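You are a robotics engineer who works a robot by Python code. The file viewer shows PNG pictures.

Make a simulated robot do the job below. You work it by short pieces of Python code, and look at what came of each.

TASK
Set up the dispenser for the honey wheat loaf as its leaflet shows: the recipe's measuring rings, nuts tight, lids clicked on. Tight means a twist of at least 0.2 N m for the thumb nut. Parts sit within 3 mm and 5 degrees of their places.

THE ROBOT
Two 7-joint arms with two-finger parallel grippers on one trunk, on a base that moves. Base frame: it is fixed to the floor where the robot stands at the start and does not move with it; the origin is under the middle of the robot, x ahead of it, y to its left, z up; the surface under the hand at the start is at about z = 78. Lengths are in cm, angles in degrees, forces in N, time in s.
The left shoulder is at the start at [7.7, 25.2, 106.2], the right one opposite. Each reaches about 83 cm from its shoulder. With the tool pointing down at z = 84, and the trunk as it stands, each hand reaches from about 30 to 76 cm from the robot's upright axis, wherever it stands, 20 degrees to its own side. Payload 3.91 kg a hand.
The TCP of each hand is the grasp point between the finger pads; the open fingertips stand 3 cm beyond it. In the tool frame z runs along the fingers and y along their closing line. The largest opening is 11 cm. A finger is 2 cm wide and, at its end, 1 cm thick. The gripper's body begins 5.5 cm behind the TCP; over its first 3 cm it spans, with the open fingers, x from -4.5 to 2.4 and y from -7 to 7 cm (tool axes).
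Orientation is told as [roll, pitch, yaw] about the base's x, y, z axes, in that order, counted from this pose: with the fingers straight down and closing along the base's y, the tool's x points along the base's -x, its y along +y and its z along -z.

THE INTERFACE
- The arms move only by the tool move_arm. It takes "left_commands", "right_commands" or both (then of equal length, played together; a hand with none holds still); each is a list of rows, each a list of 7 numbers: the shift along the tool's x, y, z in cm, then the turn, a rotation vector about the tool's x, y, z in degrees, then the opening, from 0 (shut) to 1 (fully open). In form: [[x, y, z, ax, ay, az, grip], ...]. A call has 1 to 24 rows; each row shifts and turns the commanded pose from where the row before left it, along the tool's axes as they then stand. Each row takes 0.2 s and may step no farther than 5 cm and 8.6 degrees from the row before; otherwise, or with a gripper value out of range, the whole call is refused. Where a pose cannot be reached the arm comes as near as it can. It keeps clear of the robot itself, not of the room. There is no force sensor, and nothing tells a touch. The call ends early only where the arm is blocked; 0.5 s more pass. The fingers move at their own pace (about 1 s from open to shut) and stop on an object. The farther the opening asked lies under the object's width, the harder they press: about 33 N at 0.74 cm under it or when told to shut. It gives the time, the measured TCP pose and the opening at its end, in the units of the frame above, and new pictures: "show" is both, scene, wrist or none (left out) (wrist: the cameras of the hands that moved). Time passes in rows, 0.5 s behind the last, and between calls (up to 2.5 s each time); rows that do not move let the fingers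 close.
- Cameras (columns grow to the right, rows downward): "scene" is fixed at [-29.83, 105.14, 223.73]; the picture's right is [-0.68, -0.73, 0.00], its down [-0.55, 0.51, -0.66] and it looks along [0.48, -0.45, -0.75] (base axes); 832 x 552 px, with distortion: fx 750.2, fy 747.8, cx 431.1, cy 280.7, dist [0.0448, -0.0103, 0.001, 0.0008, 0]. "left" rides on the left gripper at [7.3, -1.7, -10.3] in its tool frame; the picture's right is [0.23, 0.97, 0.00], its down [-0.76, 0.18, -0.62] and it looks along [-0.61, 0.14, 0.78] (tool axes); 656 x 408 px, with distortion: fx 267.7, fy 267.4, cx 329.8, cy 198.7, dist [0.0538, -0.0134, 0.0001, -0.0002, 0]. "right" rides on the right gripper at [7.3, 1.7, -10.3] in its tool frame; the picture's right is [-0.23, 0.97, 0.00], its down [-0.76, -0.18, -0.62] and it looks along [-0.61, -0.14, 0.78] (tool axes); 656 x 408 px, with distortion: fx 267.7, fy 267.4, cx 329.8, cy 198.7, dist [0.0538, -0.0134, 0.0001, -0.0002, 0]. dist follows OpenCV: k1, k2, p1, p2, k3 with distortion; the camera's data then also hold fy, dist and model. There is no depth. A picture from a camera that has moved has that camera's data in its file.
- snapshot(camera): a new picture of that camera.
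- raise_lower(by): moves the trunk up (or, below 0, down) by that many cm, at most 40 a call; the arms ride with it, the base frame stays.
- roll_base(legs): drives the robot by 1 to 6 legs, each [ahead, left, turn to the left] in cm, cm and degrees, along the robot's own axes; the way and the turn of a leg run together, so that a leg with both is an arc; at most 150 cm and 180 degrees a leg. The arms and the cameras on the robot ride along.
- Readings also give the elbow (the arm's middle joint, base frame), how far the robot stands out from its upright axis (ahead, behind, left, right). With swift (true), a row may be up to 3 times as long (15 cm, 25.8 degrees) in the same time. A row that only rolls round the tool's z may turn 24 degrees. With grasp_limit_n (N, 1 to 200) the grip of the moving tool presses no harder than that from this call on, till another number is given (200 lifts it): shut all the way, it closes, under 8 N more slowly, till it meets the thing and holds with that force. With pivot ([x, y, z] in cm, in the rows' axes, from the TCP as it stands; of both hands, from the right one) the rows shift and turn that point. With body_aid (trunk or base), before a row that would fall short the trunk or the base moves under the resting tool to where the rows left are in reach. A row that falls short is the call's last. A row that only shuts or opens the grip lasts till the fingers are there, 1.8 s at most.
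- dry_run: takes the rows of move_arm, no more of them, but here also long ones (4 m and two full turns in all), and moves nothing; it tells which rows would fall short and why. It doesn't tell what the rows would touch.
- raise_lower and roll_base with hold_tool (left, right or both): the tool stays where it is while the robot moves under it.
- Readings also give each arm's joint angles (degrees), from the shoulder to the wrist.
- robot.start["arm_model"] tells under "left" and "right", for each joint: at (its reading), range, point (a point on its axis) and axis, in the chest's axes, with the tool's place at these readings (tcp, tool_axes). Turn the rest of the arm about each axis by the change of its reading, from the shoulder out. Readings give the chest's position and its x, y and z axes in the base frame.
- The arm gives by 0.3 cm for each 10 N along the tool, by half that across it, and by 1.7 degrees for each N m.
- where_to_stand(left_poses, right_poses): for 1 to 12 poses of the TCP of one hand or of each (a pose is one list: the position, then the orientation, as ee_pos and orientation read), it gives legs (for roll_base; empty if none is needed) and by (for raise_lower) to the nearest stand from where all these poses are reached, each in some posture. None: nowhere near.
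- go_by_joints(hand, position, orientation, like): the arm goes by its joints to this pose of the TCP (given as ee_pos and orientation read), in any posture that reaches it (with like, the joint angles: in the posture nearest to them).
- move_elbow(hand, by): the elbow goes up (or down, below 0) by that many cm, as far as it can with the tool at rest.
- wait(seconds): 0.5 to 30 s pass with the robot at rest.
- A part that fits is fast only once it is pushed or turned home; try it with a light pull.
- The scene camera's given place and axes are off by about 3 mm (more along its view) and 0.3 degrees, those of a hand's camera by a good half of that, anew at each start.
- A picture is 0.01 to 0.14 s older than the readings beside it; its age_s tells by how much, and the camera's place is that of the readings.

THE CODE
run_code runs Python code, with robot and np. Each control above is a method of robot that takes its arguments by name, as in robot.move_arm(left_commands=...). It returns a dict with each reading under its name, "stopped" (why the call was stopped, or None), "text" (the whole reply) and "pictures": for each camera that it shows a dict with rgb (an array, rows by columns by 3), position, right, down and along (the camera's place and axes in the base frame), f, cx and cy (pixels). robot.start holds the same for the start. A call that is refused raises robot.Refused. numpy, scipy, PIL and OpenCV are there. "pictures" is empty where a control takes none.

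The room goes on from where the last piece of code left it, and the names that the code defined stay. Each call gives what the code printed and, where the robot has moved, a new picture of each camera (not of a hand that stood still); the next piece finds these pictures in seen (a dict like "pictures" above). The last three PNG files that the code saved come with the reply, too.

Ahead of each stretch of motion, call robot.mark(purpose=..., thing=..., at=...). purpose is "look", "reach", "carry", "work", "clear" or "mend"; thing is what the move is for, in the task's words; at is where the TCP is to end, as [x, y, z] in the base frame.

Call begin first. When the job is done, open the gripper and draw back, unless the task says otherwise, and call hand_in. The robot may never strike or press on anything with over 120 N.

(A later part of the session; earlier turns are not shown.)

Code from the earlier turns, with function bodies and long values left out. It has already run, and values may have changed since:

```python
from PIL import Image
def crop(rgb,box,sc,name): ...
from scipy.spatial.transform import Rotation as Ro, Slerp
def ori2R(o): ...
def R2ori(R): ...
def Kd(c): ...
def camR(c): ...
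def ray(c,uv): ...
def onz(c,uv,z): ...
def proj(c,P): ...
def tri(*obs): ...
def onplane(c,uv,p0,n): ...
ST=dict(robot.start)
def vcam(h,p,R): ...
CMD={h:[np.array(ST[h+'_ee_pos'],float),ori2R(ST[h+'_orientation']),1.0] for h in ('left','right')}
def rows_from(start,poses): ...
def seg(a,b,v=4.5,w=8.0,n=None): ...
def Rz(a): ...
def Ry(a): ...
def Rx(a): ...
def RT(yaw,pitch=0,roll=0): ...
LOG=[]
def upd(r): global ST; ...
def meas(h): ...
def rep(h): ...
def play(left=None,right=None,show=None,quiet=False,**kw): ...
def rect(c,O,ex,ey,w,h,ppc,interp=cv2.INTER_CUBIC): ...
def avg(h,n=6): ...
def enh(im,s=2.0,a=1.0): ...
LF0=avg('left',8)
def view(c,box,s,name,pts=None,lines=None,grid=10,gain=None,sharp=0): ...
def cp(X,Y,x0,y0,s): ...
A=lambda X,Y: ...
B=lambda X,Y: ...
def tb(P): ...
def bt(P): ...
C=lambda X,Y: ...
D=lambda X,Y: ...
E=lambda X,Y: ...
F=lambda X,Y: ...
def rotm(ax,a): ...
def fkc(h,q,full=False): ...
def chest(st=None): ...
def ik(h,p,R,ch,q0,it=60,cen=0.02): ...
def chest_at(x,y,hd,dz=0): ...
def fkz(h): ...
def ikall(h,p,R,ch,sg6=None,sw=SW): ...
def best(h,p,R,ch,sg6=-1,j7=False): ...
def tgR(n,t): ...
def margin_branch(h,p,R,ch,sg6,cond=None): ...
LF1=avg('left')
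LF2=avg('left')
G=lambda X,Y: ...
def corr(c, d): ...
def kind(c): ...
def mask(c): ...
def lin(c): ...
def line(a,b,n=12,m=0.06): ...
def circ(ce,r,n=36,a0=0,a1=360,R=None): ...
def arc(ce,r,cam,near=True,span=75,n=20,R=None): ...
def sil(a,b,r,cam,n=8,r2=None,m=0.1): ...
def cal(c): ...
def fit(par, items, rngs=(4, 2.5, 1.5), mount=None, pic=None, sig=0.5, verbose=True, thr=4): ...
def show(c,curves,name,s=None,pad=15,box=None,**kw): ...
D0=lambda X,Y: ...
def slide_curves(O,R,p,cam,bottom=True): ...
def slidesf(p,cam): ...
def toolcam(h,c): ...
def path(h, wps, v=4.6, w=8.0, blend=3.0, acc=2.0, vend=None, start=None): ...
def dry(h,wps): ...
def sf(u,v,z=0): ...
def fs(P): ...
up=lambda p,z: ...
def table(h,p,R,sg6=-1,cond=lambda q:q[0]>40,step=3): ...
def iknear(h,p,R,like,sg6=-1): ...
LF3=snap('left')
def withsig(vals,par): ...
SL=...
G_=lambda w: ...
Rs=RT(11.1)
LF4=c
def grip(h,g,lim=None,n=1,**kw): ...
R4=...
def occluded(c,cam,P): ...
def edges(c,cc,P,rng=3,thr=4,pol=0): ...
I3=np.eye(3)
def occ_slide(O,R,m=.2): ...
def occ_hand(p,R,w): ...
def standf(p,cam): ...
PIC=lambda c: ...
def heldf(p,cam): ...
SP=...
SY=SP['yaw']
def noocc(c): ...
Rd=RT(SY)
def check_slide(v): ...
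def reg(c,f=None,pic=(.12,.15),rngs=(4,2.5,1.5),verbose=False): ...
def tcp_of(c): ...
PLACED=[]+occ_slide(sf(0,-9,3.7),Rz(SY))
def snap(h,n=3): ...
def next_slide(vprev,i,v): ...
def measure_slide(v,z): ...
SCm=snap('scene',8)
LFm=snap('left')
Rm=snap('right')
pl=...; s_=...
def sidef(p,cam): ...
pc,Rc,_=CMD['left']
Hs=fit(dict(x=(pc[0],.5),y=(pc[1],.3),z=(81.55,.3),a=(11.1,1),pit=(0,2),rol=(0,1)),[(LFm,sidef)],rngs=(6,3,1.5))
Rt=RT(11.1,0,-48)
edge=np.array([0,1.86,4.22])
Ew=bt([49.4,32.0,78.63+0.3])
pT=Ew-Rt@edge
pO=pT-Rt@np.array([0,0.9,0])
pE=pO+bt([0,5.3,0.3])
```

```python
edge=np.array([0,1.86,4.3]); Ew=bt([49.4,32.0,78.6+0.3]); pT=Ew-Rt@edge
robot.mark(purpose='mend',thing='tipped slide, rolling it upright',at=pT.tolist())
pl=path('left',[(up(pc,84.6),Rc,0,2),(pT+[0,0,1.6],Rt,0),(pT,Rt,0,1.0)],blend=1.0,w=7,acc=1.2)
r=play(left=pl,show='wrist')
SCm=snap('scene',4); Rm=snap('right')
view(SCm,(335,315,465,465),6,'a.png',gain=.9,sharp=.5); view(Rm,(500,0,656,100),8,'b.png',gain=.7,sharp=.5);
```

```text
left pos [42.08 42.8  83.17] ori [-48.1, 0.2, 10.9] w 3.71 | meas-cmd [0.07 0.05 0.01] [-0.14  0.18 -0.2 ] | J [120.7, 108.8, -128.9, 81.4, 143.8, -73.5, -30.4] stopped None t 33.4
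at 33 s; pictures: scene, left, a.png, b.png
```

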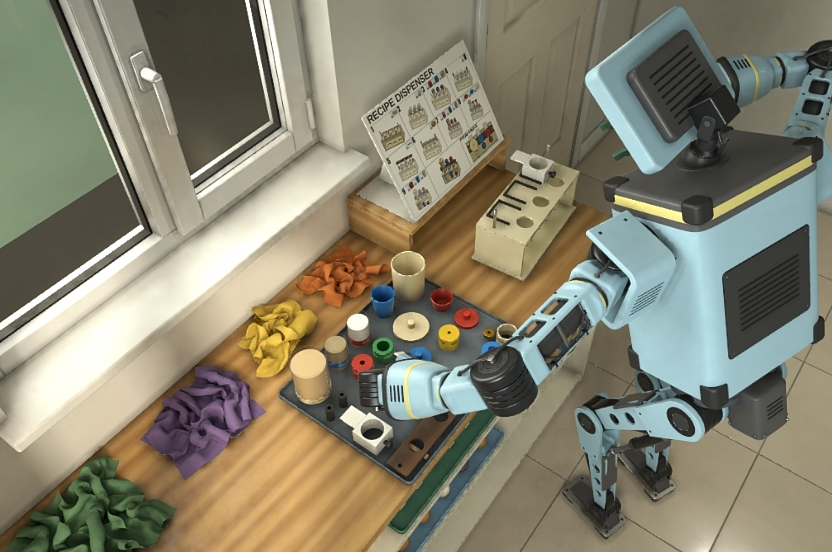

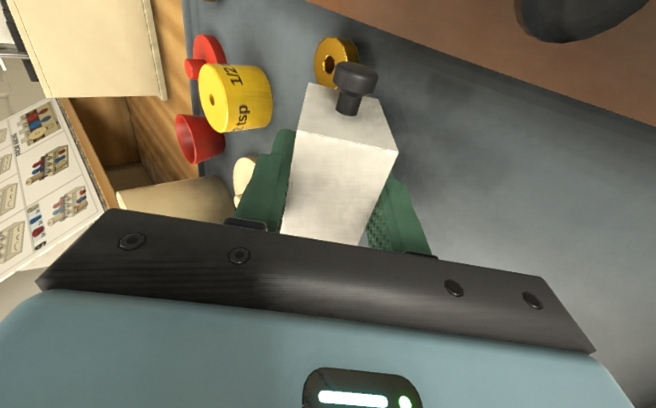

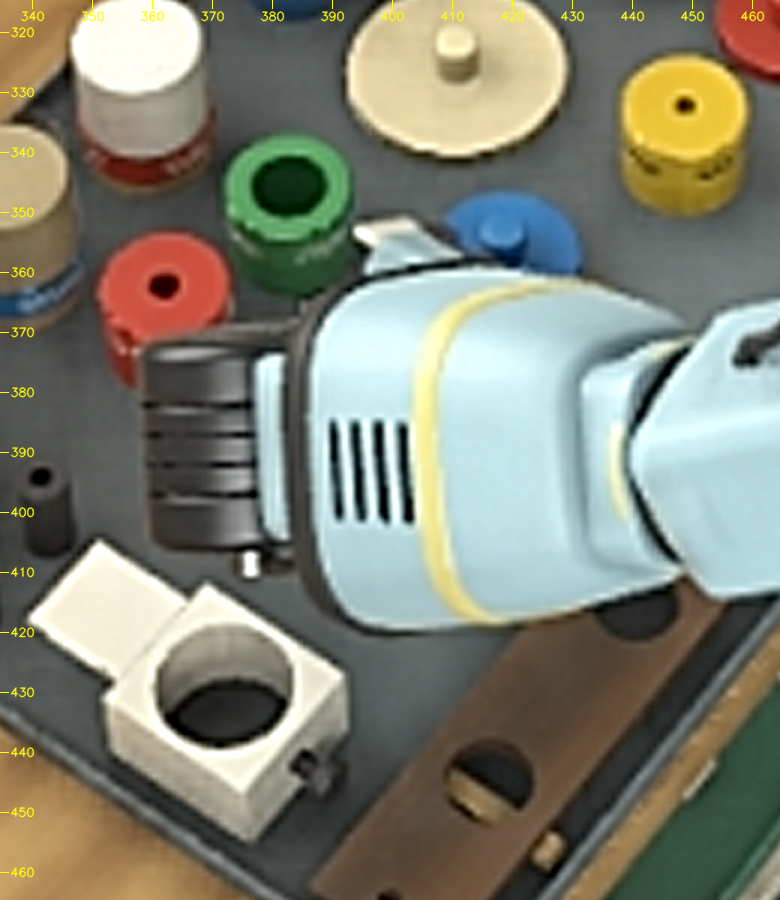

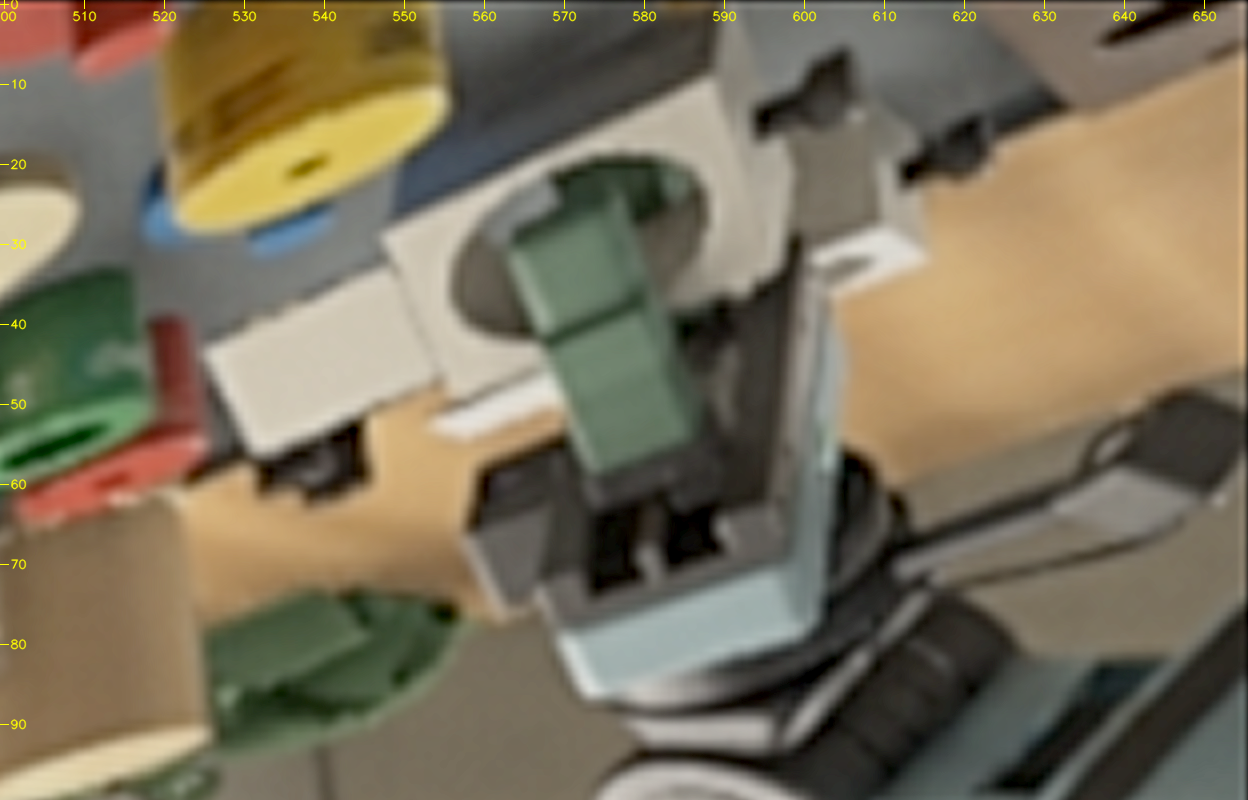

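```python
ty=Rt@np.array([0,1.,0])
pl=[(pT-ty*d/2,Rt,G_(3.6+d)) for d in (0.5,1.2,1.9)]
pO=pl[-1][0]; pl+=[(pO,Rt,G_(5.5))]
pE=pO+bt([0,5.3,0.3])
pl+=path('left',[(pE,Rt,G_(5.5),1.2),(pE+bt([0,1.2,3.5]),Rt,G_(5.5),2.5),(bt([49.4,35,90]),Rs,G_(7.6))],blend=0.8,start=pl[-1],acc=1.0)
r=play(left=pl,show='wrist')
c=snap('left')
So=bt([49.4,34.9,82.3]); show(c,slide_curves(So,Rz(11.1),SL,cal(c)['position']),'a.png',pad=60);
```

```text
left pos [41.79 43.76 89.88] ori [0.0, -0.2, 11.3] w 7.6 | meas-cmd [-0.02 -0.02 -0.12] [ 0.04 -0.2   0.2 ] | J [101.3, 116.3, -94.1, 115.4, 88.5, -72.5, 19.5] stopped None t 37.5
at 38 s; pictures: scene, left, a.png
```

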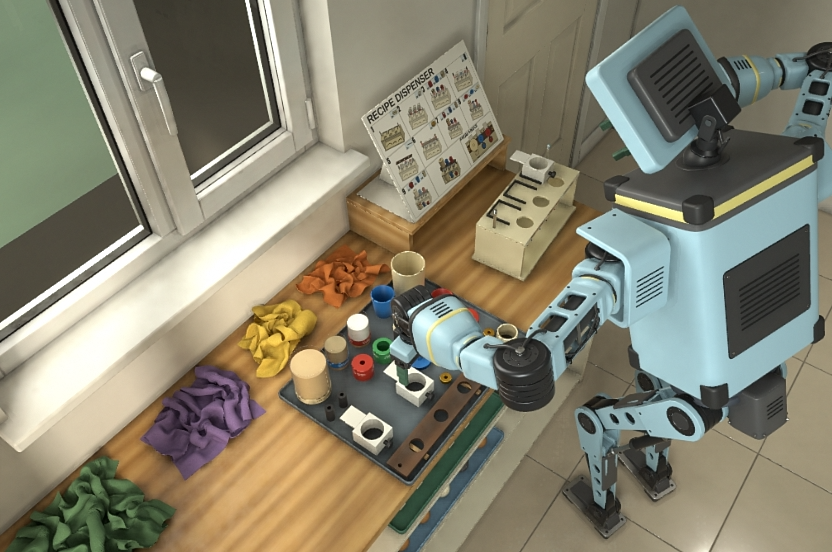

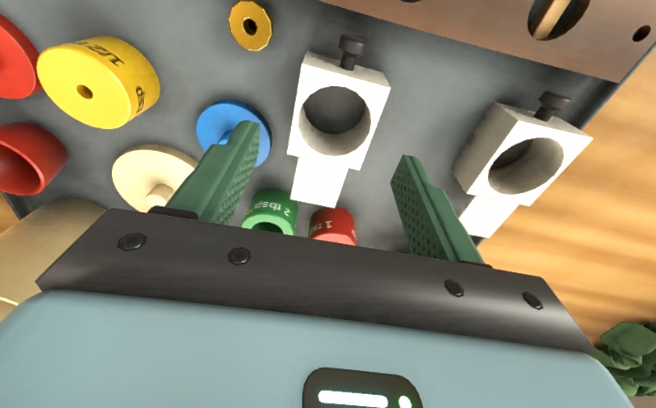

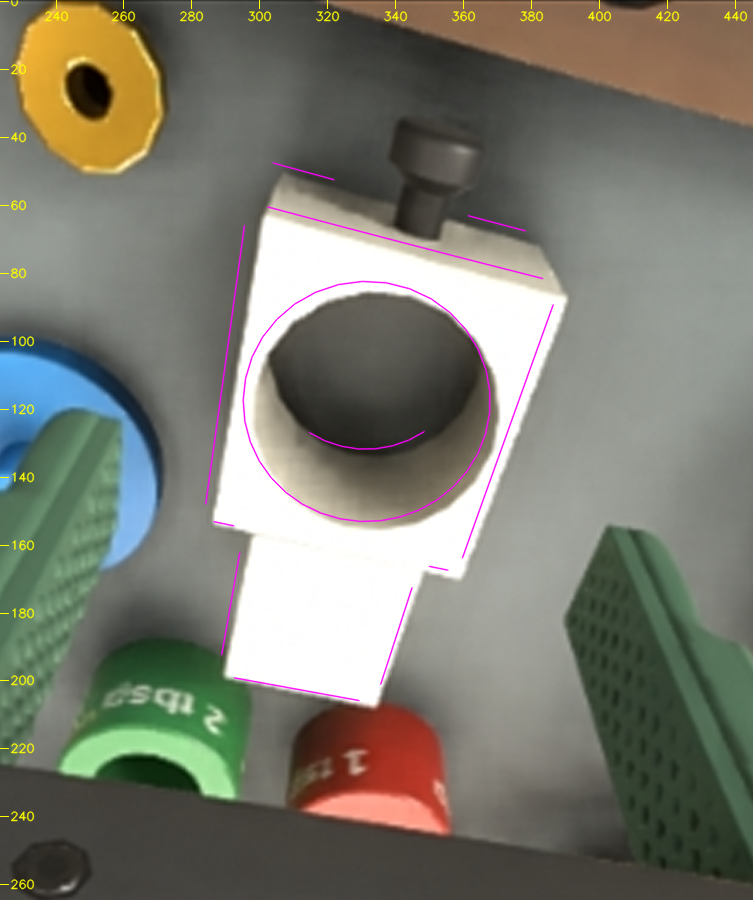

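```python
def cmdcam(c,w=0.6):
    # blend the reported camera place with the one that the commanded pose gives
    v=vcam(c['cam'],c['cmd'][0],c['cmd'][1]); v['position']=c['cmd'][0]+c['cmd'][1]@np.array([7.3,-1.75,-10.3]); W=camR(c)
    dp=W@(v['position']-c['position']); dr=Ro.from_matrix(W@camR(v).T).as_rotvec(degrees=True)
    c['d']=np.r_[dp*w,dr*0]; return c['d']
def locate_slide(c,So,a):
    print('d',cmdcam(c)); H=fit(dict(x=(So[0],.5),y=(So[1],.5),z=(82.3,.05),a=(a,3),pit=(0,.05),rol=(0,.05)),[(c,heldf)],rngs=(6,4,2.5,1.5)); return np.array([H['x'],H['y'],82.85]),H['a']
def take_slide(s,a,v):
    Rs=RT(a)
    robot.mark(purpose='reach',thing='slide',at=s.tolist())
    play(left=path('left',[(up(s,86.3),Rs,None,2.5),(s,Rs,None,1.6)],blend=1.0,acc=1.2))
    p,R=meas('left')
    if abs(p[2]-s[2])>0.3: return
    grip('left',0,lim=25)
    if not 5.4<ST['left_width']<5.95: return
    robot.mark(purpose='carry',thing='slide into its guides',at=sf(0,v,4.22).tolist())
    play(left=path('left',[(up(s,91),Rs,0),(bt([51,16,103]),RT(13),0),(sf(-2,max(v+5,14),13),Rd,0),(sf(-0.2,v+.5,12.5),Rd,0),(sf(-0.1,v+.1,6.2),Rd,0,2.2)]),show='wrist')
    return measure_slide(v,5.5)
s,a=locate_slide(c,So+bt([.2,.2,0]),10); out=take_slide(s,a,0)
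```

```text
d [ 0.06 -0.03 -0.05  0.   -0.    0.  ]
x=41.89(0.01) y=43.99(0.01) z=82.24(0.03) a=10.18(0.20) pit=0.00(0.05) rol=0.00(0.05)
  edges [(109, 0.17)]
left pos [41.96 43.93 82.89] ori [-0.2, -0.1, 10.5] w 7.6 | meas-cmd [ 0.07 -0.06  0.04] [-0.18 -0.13  0.32] | J [99.8, 110.7, -105.8, 110.6, 84.2, -60.1, 20.1] stopped None t 39.0
left pos [41.96 43.91 82.91] ori [0.2, 0.1, 10.5] w 5.74 | meas-cmd [ 0.07 -0.08  0.06] [0.18 0.13 0.32] | J [99.6, 110.6, -105.6, 110.8, 83.9, -60.5, 20.6] stopped None t 40.0
left pos [ 61.64 -11.55  97.79] ori [-0.1, 0.0, 15.2] w 5.74 | meas-cmd [ 0.01  0.06 -0.04] [-0.1  -0.03 -0.23] | J [111.7, 23.0, -83.0, 91.8, 87.0, -95.8, 92.7] stopped None t 44.4
reg [-0.05 -0.   -0.07  0.01 -0.09  0.01] [-0.03 -0.06  0.02  0.04 -0.09  0.01]
x=61.55(0.02) y=-11.81(0.02) z=97.27(0.03) a=15.22(0.28) pit=0.38(0.22) rol=-0.13(0.39)
  edges [(77, 0.43)]
slide in stand frame [-0.22 -0.07  5.64] -0.21245160549649533 tcp [-0.1  0.1  6.2]
at 44 s; pictures: scene, left, a.png
```

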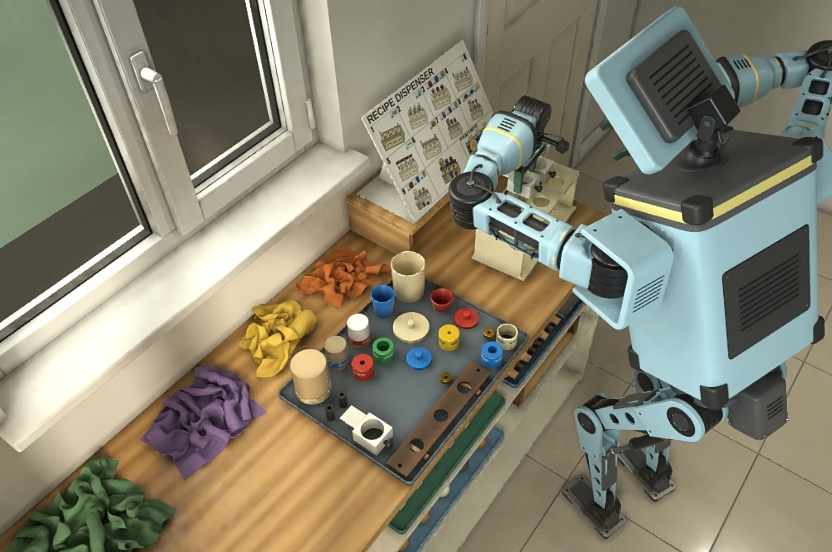

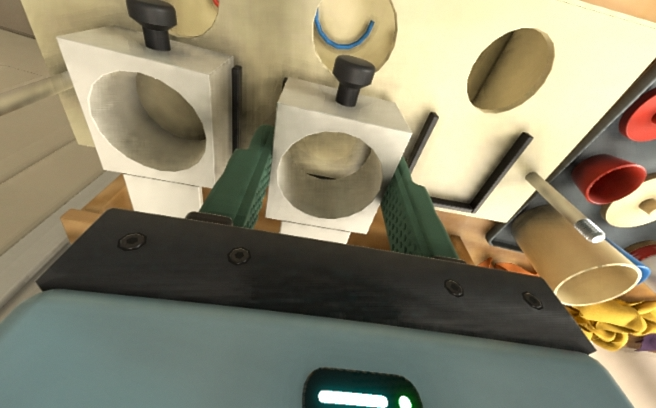

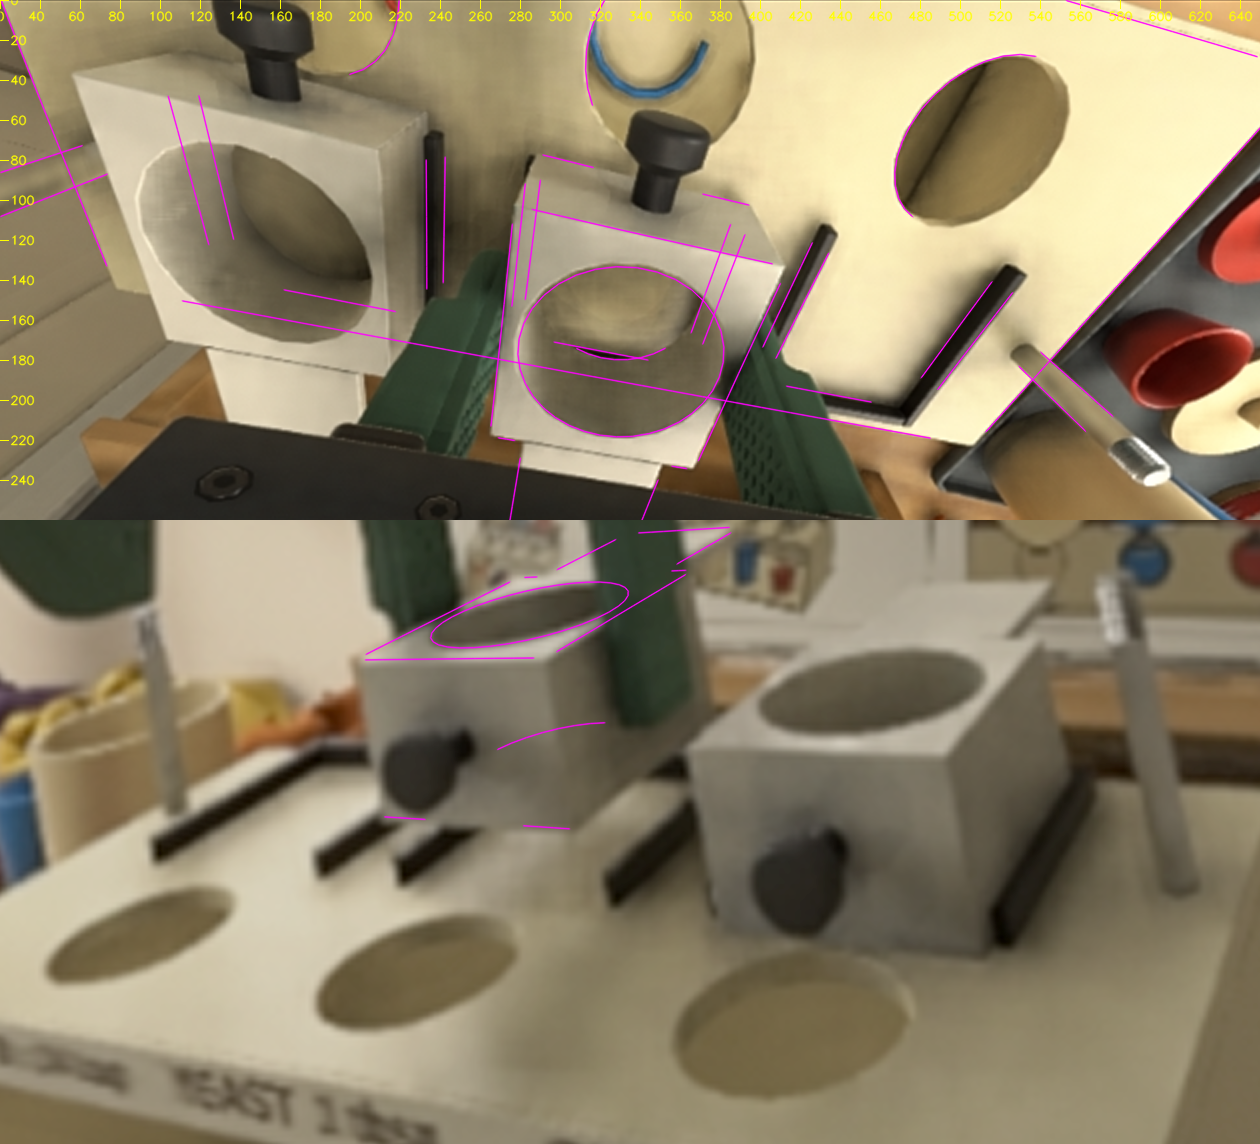

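```python
def seat_slide(q,v):
    t=fs(CMD['left'][0])+(np.array([-0.02,v-0.01,3.66])-q)
    play(left=path('left',[(sf(t[0]-.13,t[1],t[2]+1.2),Rd,0,1.0),(sf(t[0]-.12,t[1],t[2]+.4),Rd,0,.8),(sf(*t),Rd,0,0.6)],blend=0.3,acc=0.5),show='wrist')
    return measure_slide(v,3.7)
out=seat_slide(out[0],0)
```

```text
left pos [ 61.84 -11.57  95.99] ori [-0.1, 0.1, 15.2] w 5.74 | meas-cmd [ 0.03 -0.08  0.14] [-0.12  0.07 -0.23] | J [110.0, 23.2, -83.7, 91.6, 85.5, -94.4, 92.2] stopped None t 45.3
reg [-0.04  0.03 -0.23  0.03  0.03  0.01] [-0.02 -0.06  0.    0.04 -0.09  0.02]
x=61.69(0.02) y=-11.66(0.01) z=95.46(0.04) a=15.35(0.30) pit=0.48(0.23) rol=-0.14(0.37)
  edges [(78, 0.46)]
slide in stand frame [-0.05  0.03  3.83] -0.08629780465709125 tcp [0.1  0.16 4.22]
at 45 s; pictures: scene, left, a.png
```

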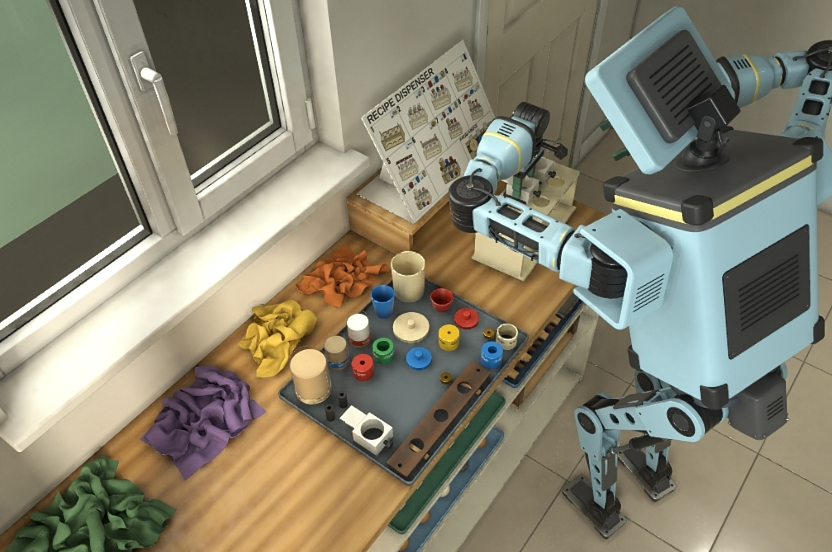

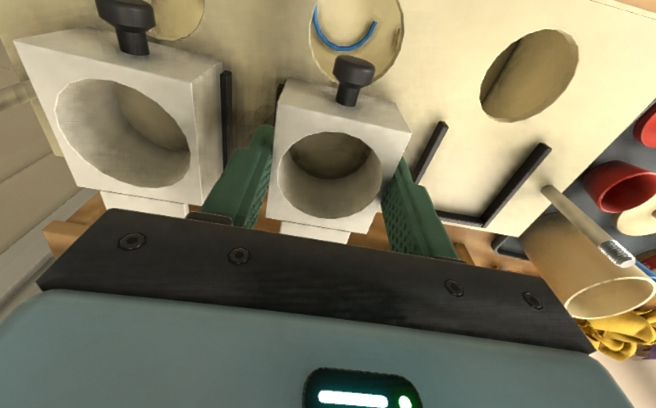

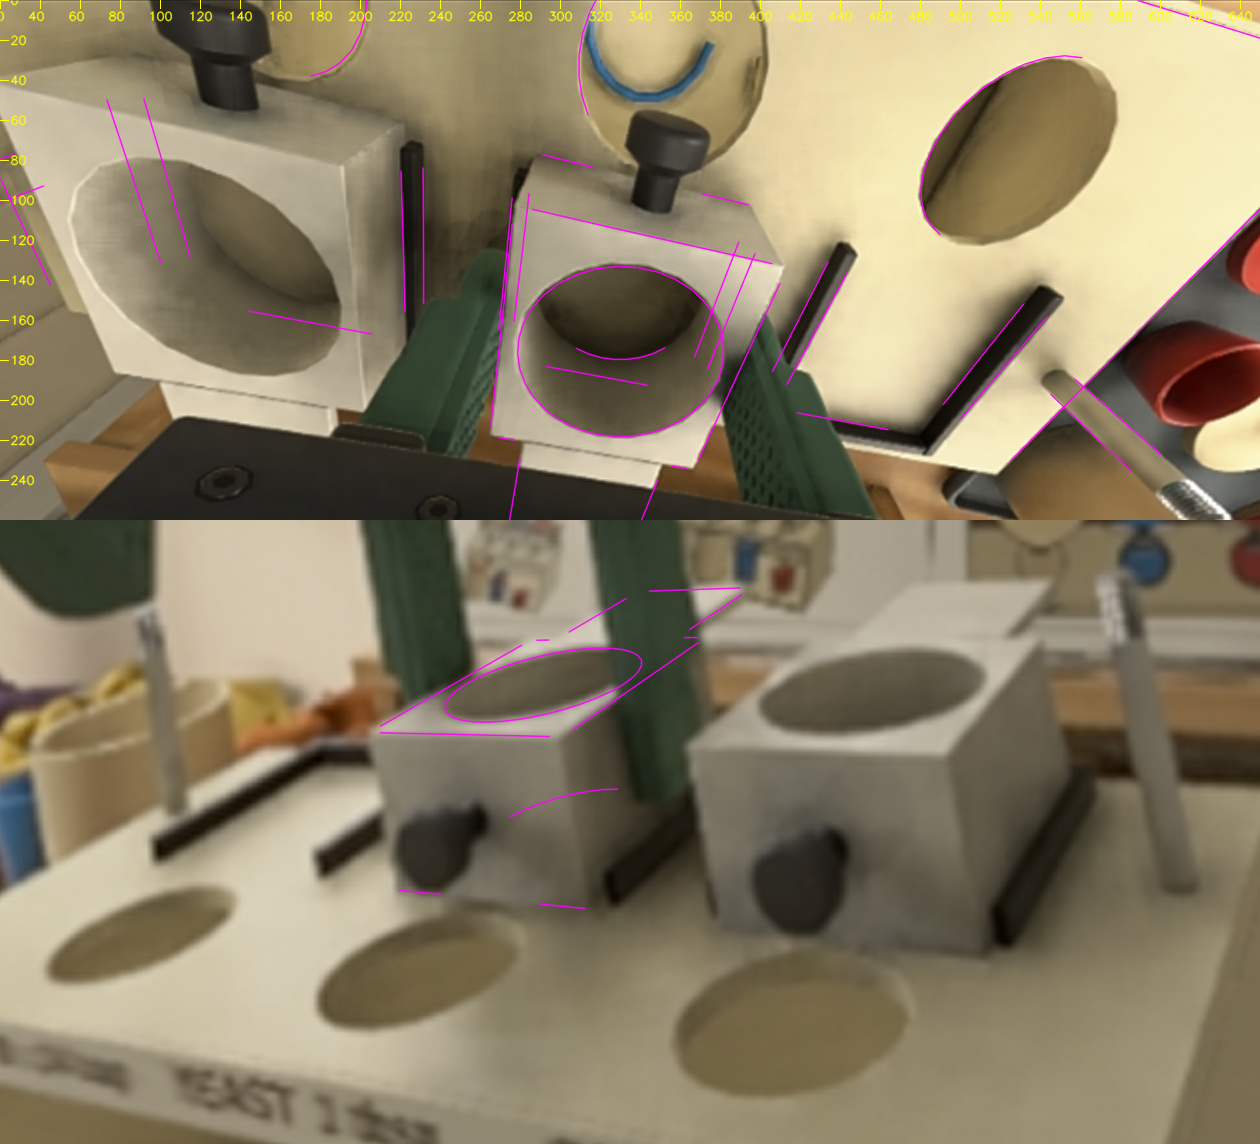

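```python
PLACED+=occ_slide(sf(0,0,3.7),Rz(SY))
pc,Rc,_=CMD['left']; s=np.array([SL['x3'],SL['y3'],82.85]); Rs=RT(SL['a3'])
robot.mark(purpose='clear',thing='slide',at=sf(0,0,11).tolist())
grip('left',G_(6.8),quiet=True)
robot.mark(purpose='reach',thing='third slide',at=s.tolist())
play(left=path('left',[(up(pc,103),Rc,G_(6.8)),(sf(-3,16,11.5),Rd,G_(8.0)),(up(s+bt([0,-5,0]),93),Rs),(up(s,89),Rs)],blend=2.5))
c=snap('left'); LF7=c
s,a=locate_slide(c,s-[0,0,.55],11.1); print(s,a)
out=take_slide(s,a,9)
```

```text
left pos [39.04 58.55 89.06] ori [-0.1, 0.1, 11.2] w 8.04 | meas-cmd [-0.02 -0.16  0.06] [-0.12  0.08  0.16] | J [105.3, 115.3, -98.9, 86.2, 95.6, -72.7, -10.0] stopped None t 50.2
d [-0.03 -0.01  0.05 -0.   -0.    0.  ]
x=39.04(0.01) y=58.77(0.01) z=82.21(0.03) a=11.11(0.20) pit=0.01(0.05) rol=-0.00(0.05)
  edges [(112, 0.25)]
[39.04 58.77 82.85] 11.107750834820393
left pos [38.98 58.82 82.94] ori [0.0, 0.1, 11.2] w 8.04 | meas-cmd [-0.06  0.05  0.09] [-0.02  0.1   0.09] | J [106.6, 111.2, -110.1, 82.2, 97.5, -62.7, -11.1] stopped None t 51.4
left pos [38.97 58.82 82.96] ori [0.0, 0.0, 11.2] w 5.68 | meas-cmd [-0.07  0.05  0.11] [0.   0.   0.09] | J [106.6, 111.3, -110.1, 82.3, 97.6, -62.7, -11.1] stopped None t 52.7
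left pos [59.32 -2.96 97.88] ori [-0.1, -0.1, 15.1] w 5.68 | meas-cmd [ 0.09 -0.03  0.05] [-0.07 -0.12 -0.33] | J [110.6, 38.5, -82.2, 106.8, 88.1, -95.7, 92.1] stopped None t 57.3
reg [-0.04  0.07 -0.22  0.01  0.07  0.02] [-0.03 -0.07  0.03  0.06 -0.1   0.02]
x=59.24(0.02) y=-3.04(0.02) z=97.26(0.04) a=14.85(0.38) pit=0.53(0.25) rol=-0.03(0.38)
  edges [(73, 0.57)]
slide in stand frame [-0.11  9.    5.63] -0.5841750339355176 tcp [-0.1  9.1  6.2]
at 57 s; pictures: scene, left, a.png
```

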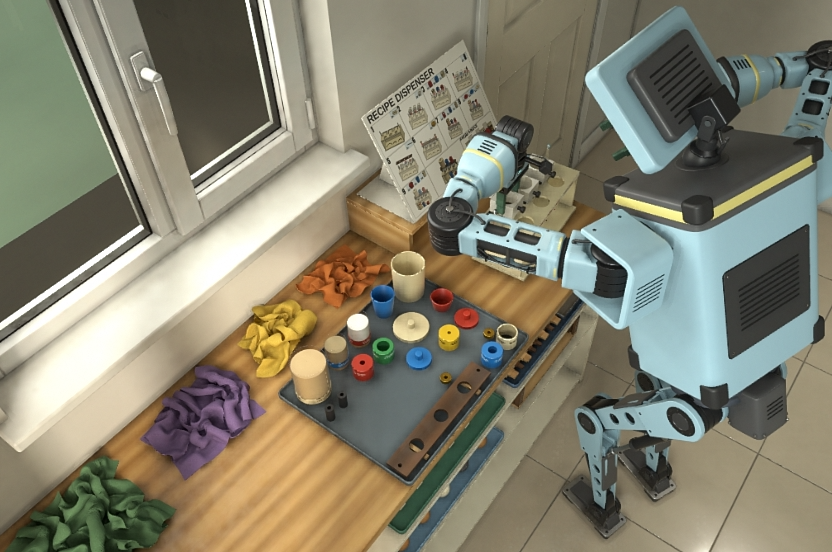

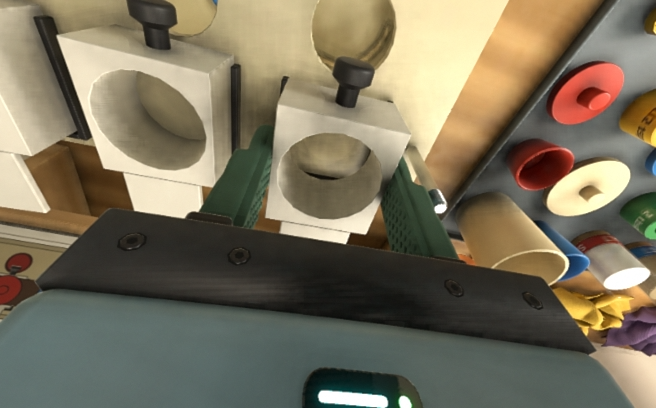

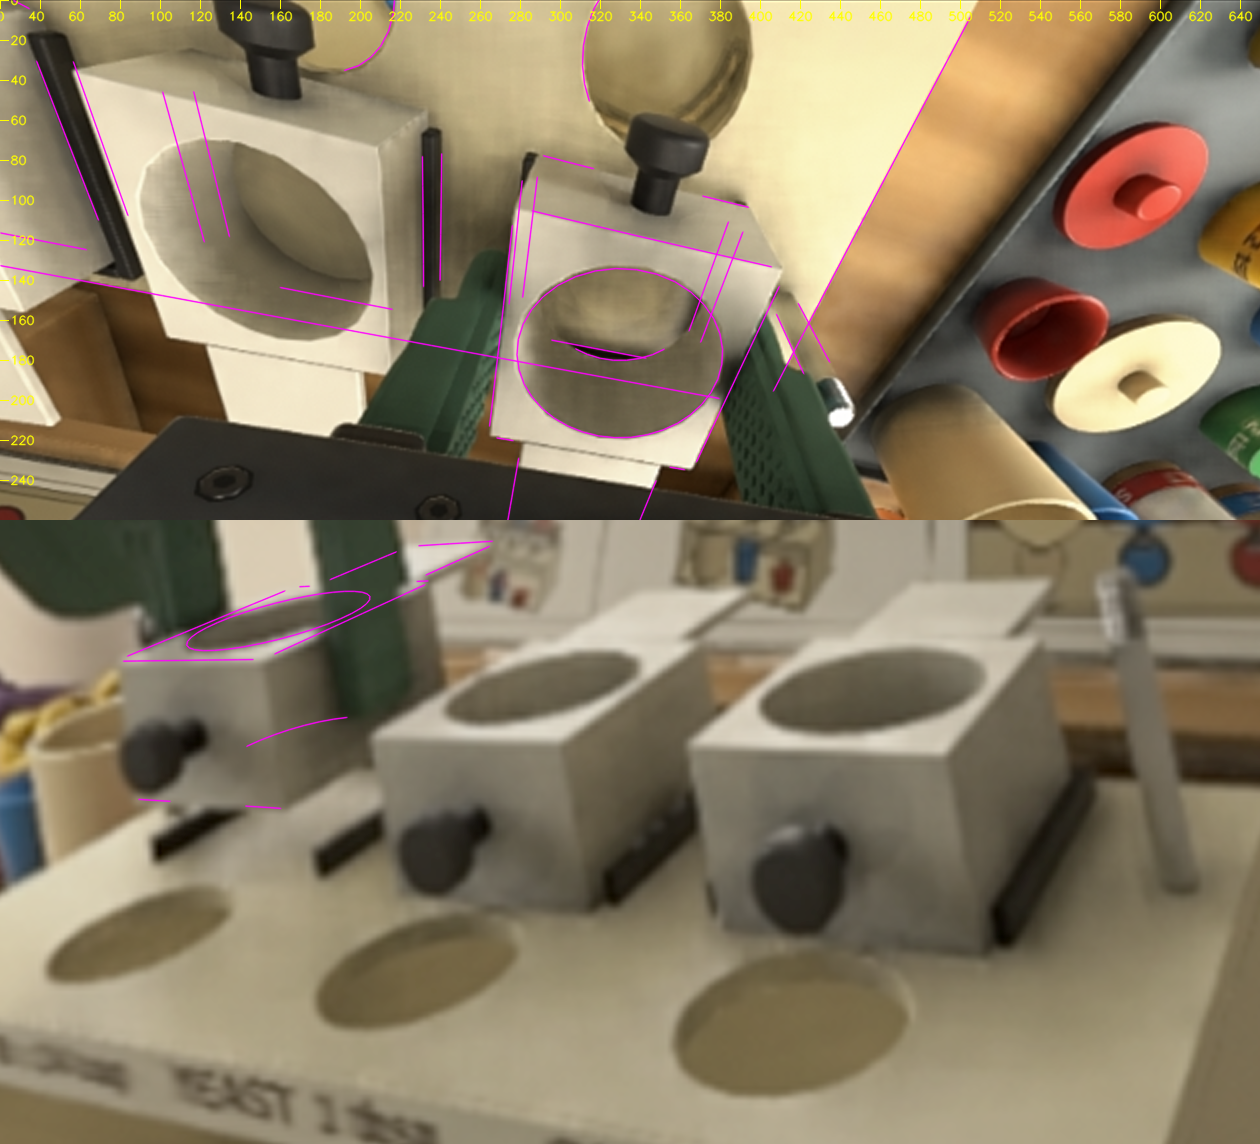

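```python
LF8=out[2]; Rd=RT(SY+0.35); out=seat_slide(out[0]+[0,0,0.03],9); Rd=RT(SY); LF9=out[2]
SC5=snap('scene',8)
view(SC5,(385,240,535,395),7,'b.png',sharp=.4)
Bv=lambda X,Y:cp(X,Y,270,0,4.4); Cv=lambda X,Y:cp(X,Y,440,100,6)
```

```text
left pos [59.42 -2.9  95.95] ori [-0.1, -0.1, 15.6] w 5.68 | meas-cmd [0.1  0.01 0.12] [-0.07 -0.12 -0.18] | J [108.8, 38.6, -83.0, 106.7, 86.2, -94.4, 92.5] stopped None t 58.1
reg [-0.03  0.03 -0.1   0.01  0.05 -0.06] [-0.03 -0.04 -0.    0.05 -0.07  0.03]
x=59.20(0.02) y=-3.05(0.01) z=95.37(0.04) a=15.64(0.30) pit=0.50(0.23) rol=-0.15(0.39)
  edges [(77, 0.53)]
slide in stand frame [-0.16  9.    3.74] 0.21204573056709286 tcp [-0.01  9.09  4.2 ]
at 58 s; pictures: scene, left, a.png, b.png
```

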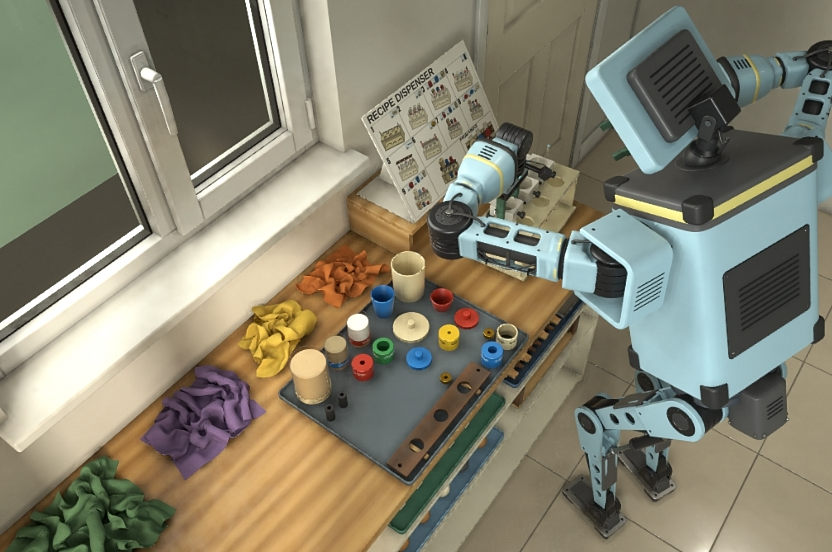

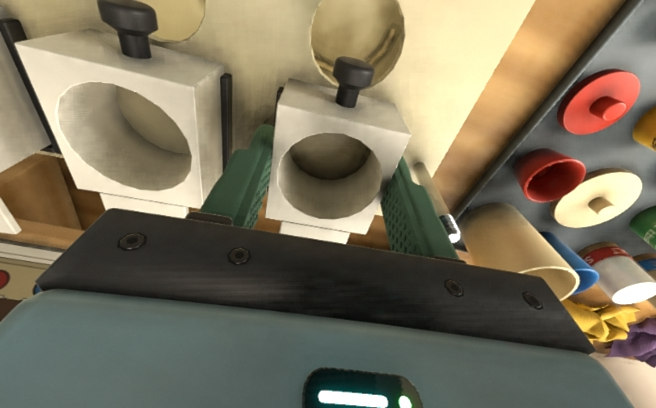

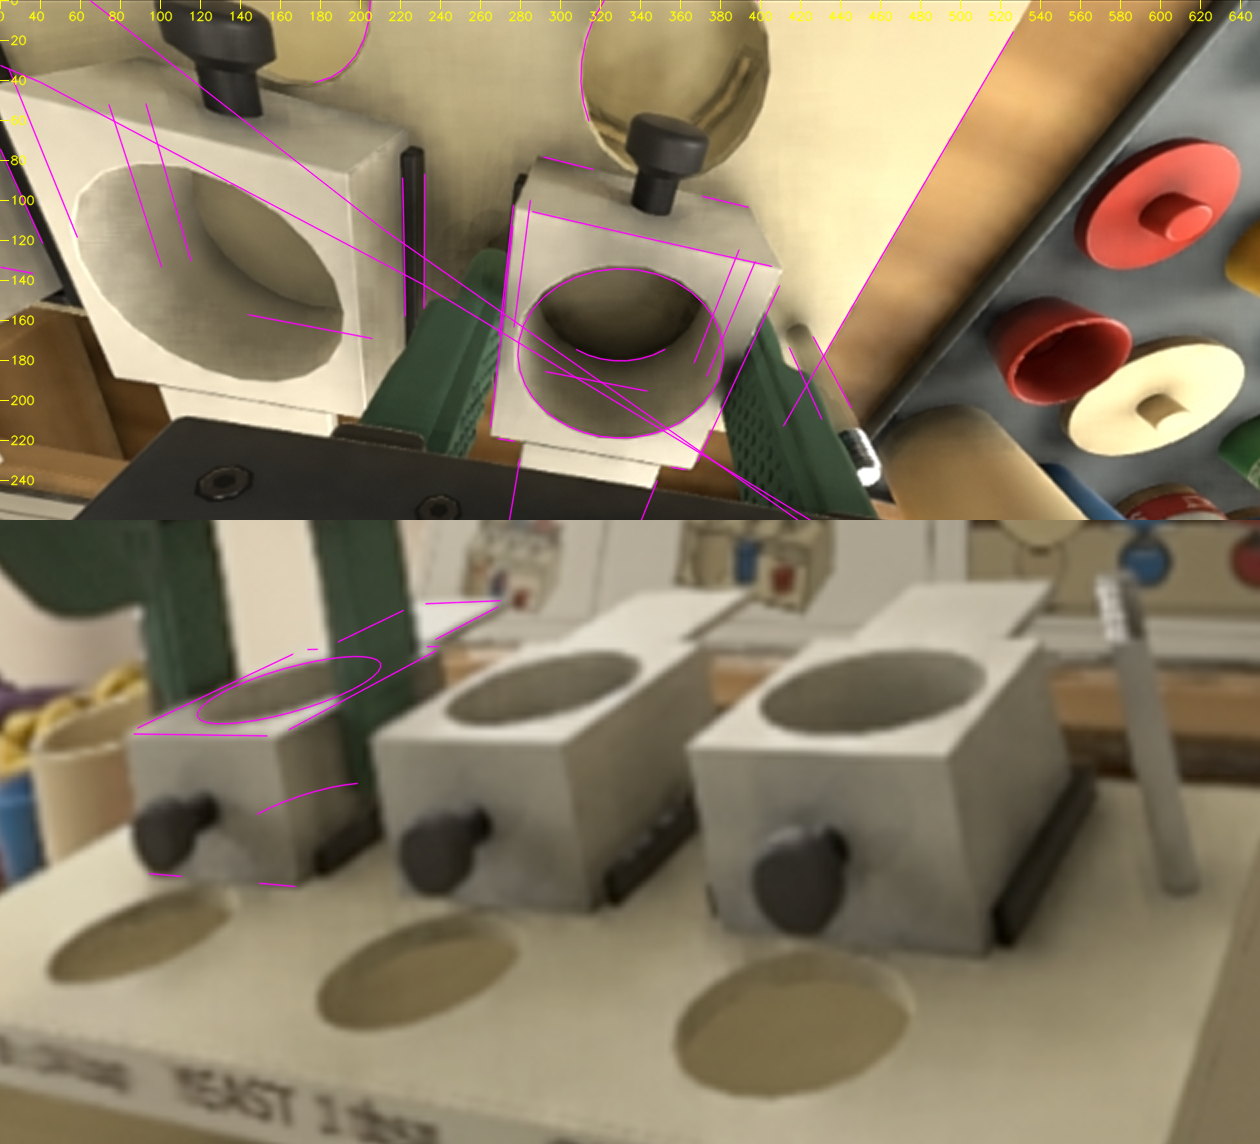

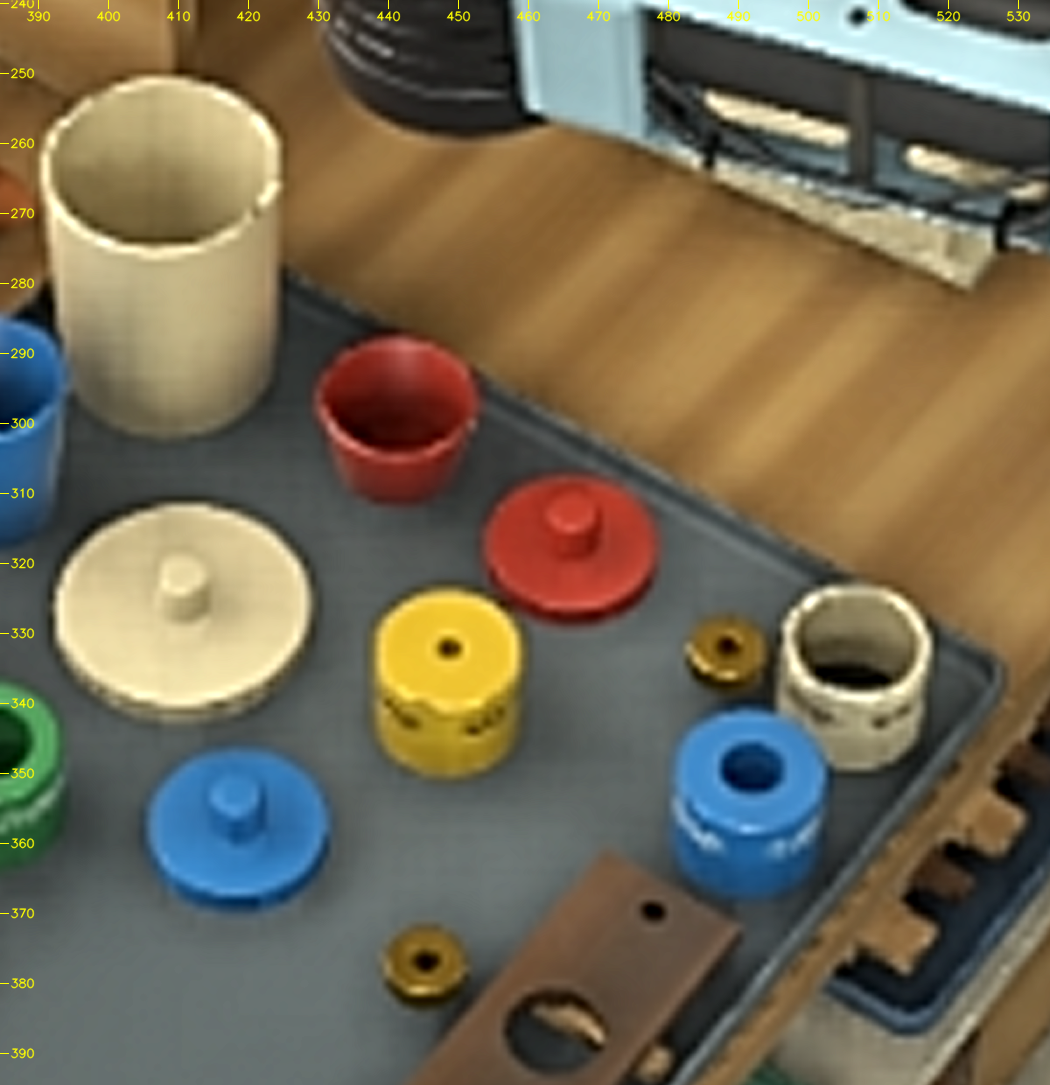

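```python
ZF=78.6
Sv=lambda X,Y:cp(X,Y,385,240,7)
def ring_curves(O,R,ro,ri,h,cam,bottom=True,sides=True):
    # O: centre of the top face
    O=np.array(O,float); z=R[:,2]; L=[circ(O,ro,40,R=R)]
    if ri: L.append(circ(O,ri,max(14,int(ri*16)),R=R))
    d=(np.array(cam)-O)@R; D=np.hypot(d[0],d[1])
    if D>ro*1.3:
        if sides: L+=sil(O,O-z*h,ro,cam,6)
        if bottom: L.append(arc(O-z*h,ro,cam,True,np.degrees(np.arccos(ro/D))*.9,18,R))
    return L
init={'redring':(Cv(426,360),C(576,857),2.4,.6,3.7),'bluering':(None,Sv(752,769),2.4,1.1,3.7),'creamring':(None,Sv(857,638),2.4,2.1,3.7),'spA':(Cv(923,262),C(432,1081),.9,.45,3.9),'spB':(Cv(1140,246),C(343,1173),.9,.45,3.9),'nut1':(Bv(853,66),Sv(425,961),1.35,.42,1.1),'nut2':(Bv(166,76),Sv(726,646),1.35,.42,1.1)}
par={}
for n,(a,b,ro,ri,h) in init.items():
    if n=='bluering': P,e_=tri((cal(LF0),D0(361,123)),(cal(SC5),b))
    elif n=='creamring': P,e_=tri((cal(LF0),D0(164,105)),(cal(SC5),b))
    else: P,e_=tri((cal(LF2),a),(cal(SC5),b))
    print(n,tb(P),e_); par[n+'x']=(P[0],.5); par[n+'y']=(P[1],.5); par[n+'ri']=(ri,.15)
par.update(ringro=(2.4,.1),ringh=(3.7,.2),spro=(.9,.1),sph=(3.9,.3),nutro=(1.33,.1),nuth=(1.1,.2),zf=(78.6,.1))
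def kd(n): return 'ring' if 'ring' in n else ('sp' if n[:2]=='sp' else 'nut')
def partsf(names):
    def f(p,cam):
        L=[]
        for n in names:
            k=kd(n); L+=ring_curves((p[n+'x'],p[n+'y'],p['zf']+p[k+'h']),I3,p[k+'ro'],p[n+'ri'],p[k+'h'],cam)
        return L
    return f
allp=list(init)
items=[(LF0,partsf(['redring','bluering','creamring','spB','nut1','nut2'])),(LF1,partsf(['redring','bluering','creamring','spB','nut1','nut2'])),(LF2,partsf(['redring','spA','spB','nut1','nut2'])),(LF3,partsf(['redring','nut1'])),(LF4,partsf(['nut1'])),(SC5,partsf(allp))]
TP=fit(par,items,rngs=(3,2,1.5,1.2),pic=lambda c:(.1,.05) if kind(c)=='scene' else (.08,.1))
for c,_ in items: print(c['d'])
show(LF1,items[1][1](TP,cal(LF1)['position']),'a.png'); show(SC5,items[-1][1](TP,cal(SC5)['position']),'b.png'); show(LF7,partsf(['spA','spB','redring'])(TP,cal(LF7)['position']),'c.png',box=(100,100,420,260));
```

```text
redring [62.13 38.15 82.48] [0.08 0.05]
bluering [40.03 17.74 82.57] [0.68 0.25]
creamring [39.81 11.58 83.36] [0.18 0.06]
spA [60.29 47.48 82.55] [0.25 0.14]
spB [60.26 51.68 82.56] [0.19 0.1 ]
nut1 [45.43 28.74 79.78] [0.65 0.26]
nut2 [44.51 12.14 79.89] [0.45 0.17]
Traceback (most recent call last):
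  File "code42", line 31, in <module>
    TP=fit(par,items,rngs=(3,2,1.5,1.2),pic=lambda c:(.1,.05) if kind(c)=='scene' else (.08,.1))
  File "code20", line 77, in fit
    r=res1(j,x); rs.append(r)
  File "code20", line 69, in res1
    return ((proj(cc,P[ok])-e[ok])*n[ok]).sum(1)
                     ~^^^^
IndexError: boolean index did not match indexed array along axis 0; size of axis is 525 but size of corresponding boolean axis is 526
at 58 s; pictures: none, as the robot has not moved
```

```python
def ring_curves(O,R,ro,ri,h,cam,bottom=True,sides=True):
    O=np.array(O,float); z=R[:,2]; L=[circ(O,ro,40,R=R)]
    if ri: L.append(circ(O,ri,24,R=R))
    d=(np.array(cam)-O)@R; D=max(np.hypot(d[0],d[1]),ro*1.05)
    if sides: L+=sil(O,O-z*h,ro,cam,6)
    if bottom: L.append(arc(O-z*h,ro,cam,True,np.degrees(np.arccos(ro/D))*.9,18,R))
    return L
P=onz(cal(SC5),Sv(857,638),82.35); par['creamringx']=(P[0],.5); par['creamringy']=(P[1],.5)
TP=fit(par,items,rngs=(3,2,1.5,1.2),pic=lambda c:(.1,.05) if kind(c)=='scene' else (.08,.1))
for c,_ in items: print(c['d'])
show(LF1,items[1][1](TP,cal(LF1)['position']),'a.png'); show(SC5,items[-1][1](TP,cal(SC5)['position']),'b.png'); show(LF7,partsf(['spA','spB','redring'])(TP,cal(LF7)['position']),'c.png',box=(100,100,420,260));
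```

```text
redringx=53.78(0.05) redringy=49.33(0.05) redringri=0.56(0.02) blueringx=36.07(0.04) blueringy=25.00(0.04) blueringri=1.05(0.01) creamringx=37.36(0.04) creamringy=18.50(0.05) creamringri=2.24(0.02) spAx=50.18(0.05) spAy=58.15(0.05) spAri=0.39(0.02) spBx=49.38(0.05) spBy=62.29(0.05) spBri=0.39(0.02) nut1x=39.21(0.04) nut1y=36.94(0.04) nut1ri=0.42(0.01) nut2x=41.50(0.05) nut2y=20.34(0.05) nut2ri=0.41(0.01) ringro=2.46(0.01) ringh=3.91(0.03) spro=0.98(0.01) sph=4.03(0.03) nutro=1.31(0.01) nuth=1.13(0.04) zf=78.51(0.05)
  edges [(510, 0.17), (517, 0.17), (443, 0.17), (116, 0.19), (86, 0.43), (626, 0.16)]
[ 0.03  0.05 -0.09 -0.06  0.07 -0.07]
[-0.02  0.03 -0.   -0.06 -0.03  0.04]
[-0.07 -0.02 -0.   -0.03  0.02 -0.04]
[-0.   -0.   -0.   -0.02 -0.    0.01]
[ 0.08 -0.03  0.01  0.01  0.03  0.02]
[-0.03 -0.    0.05  0.   -0.02  0.03]
at 58 s; pictures: a.png, b.png, c.png
```

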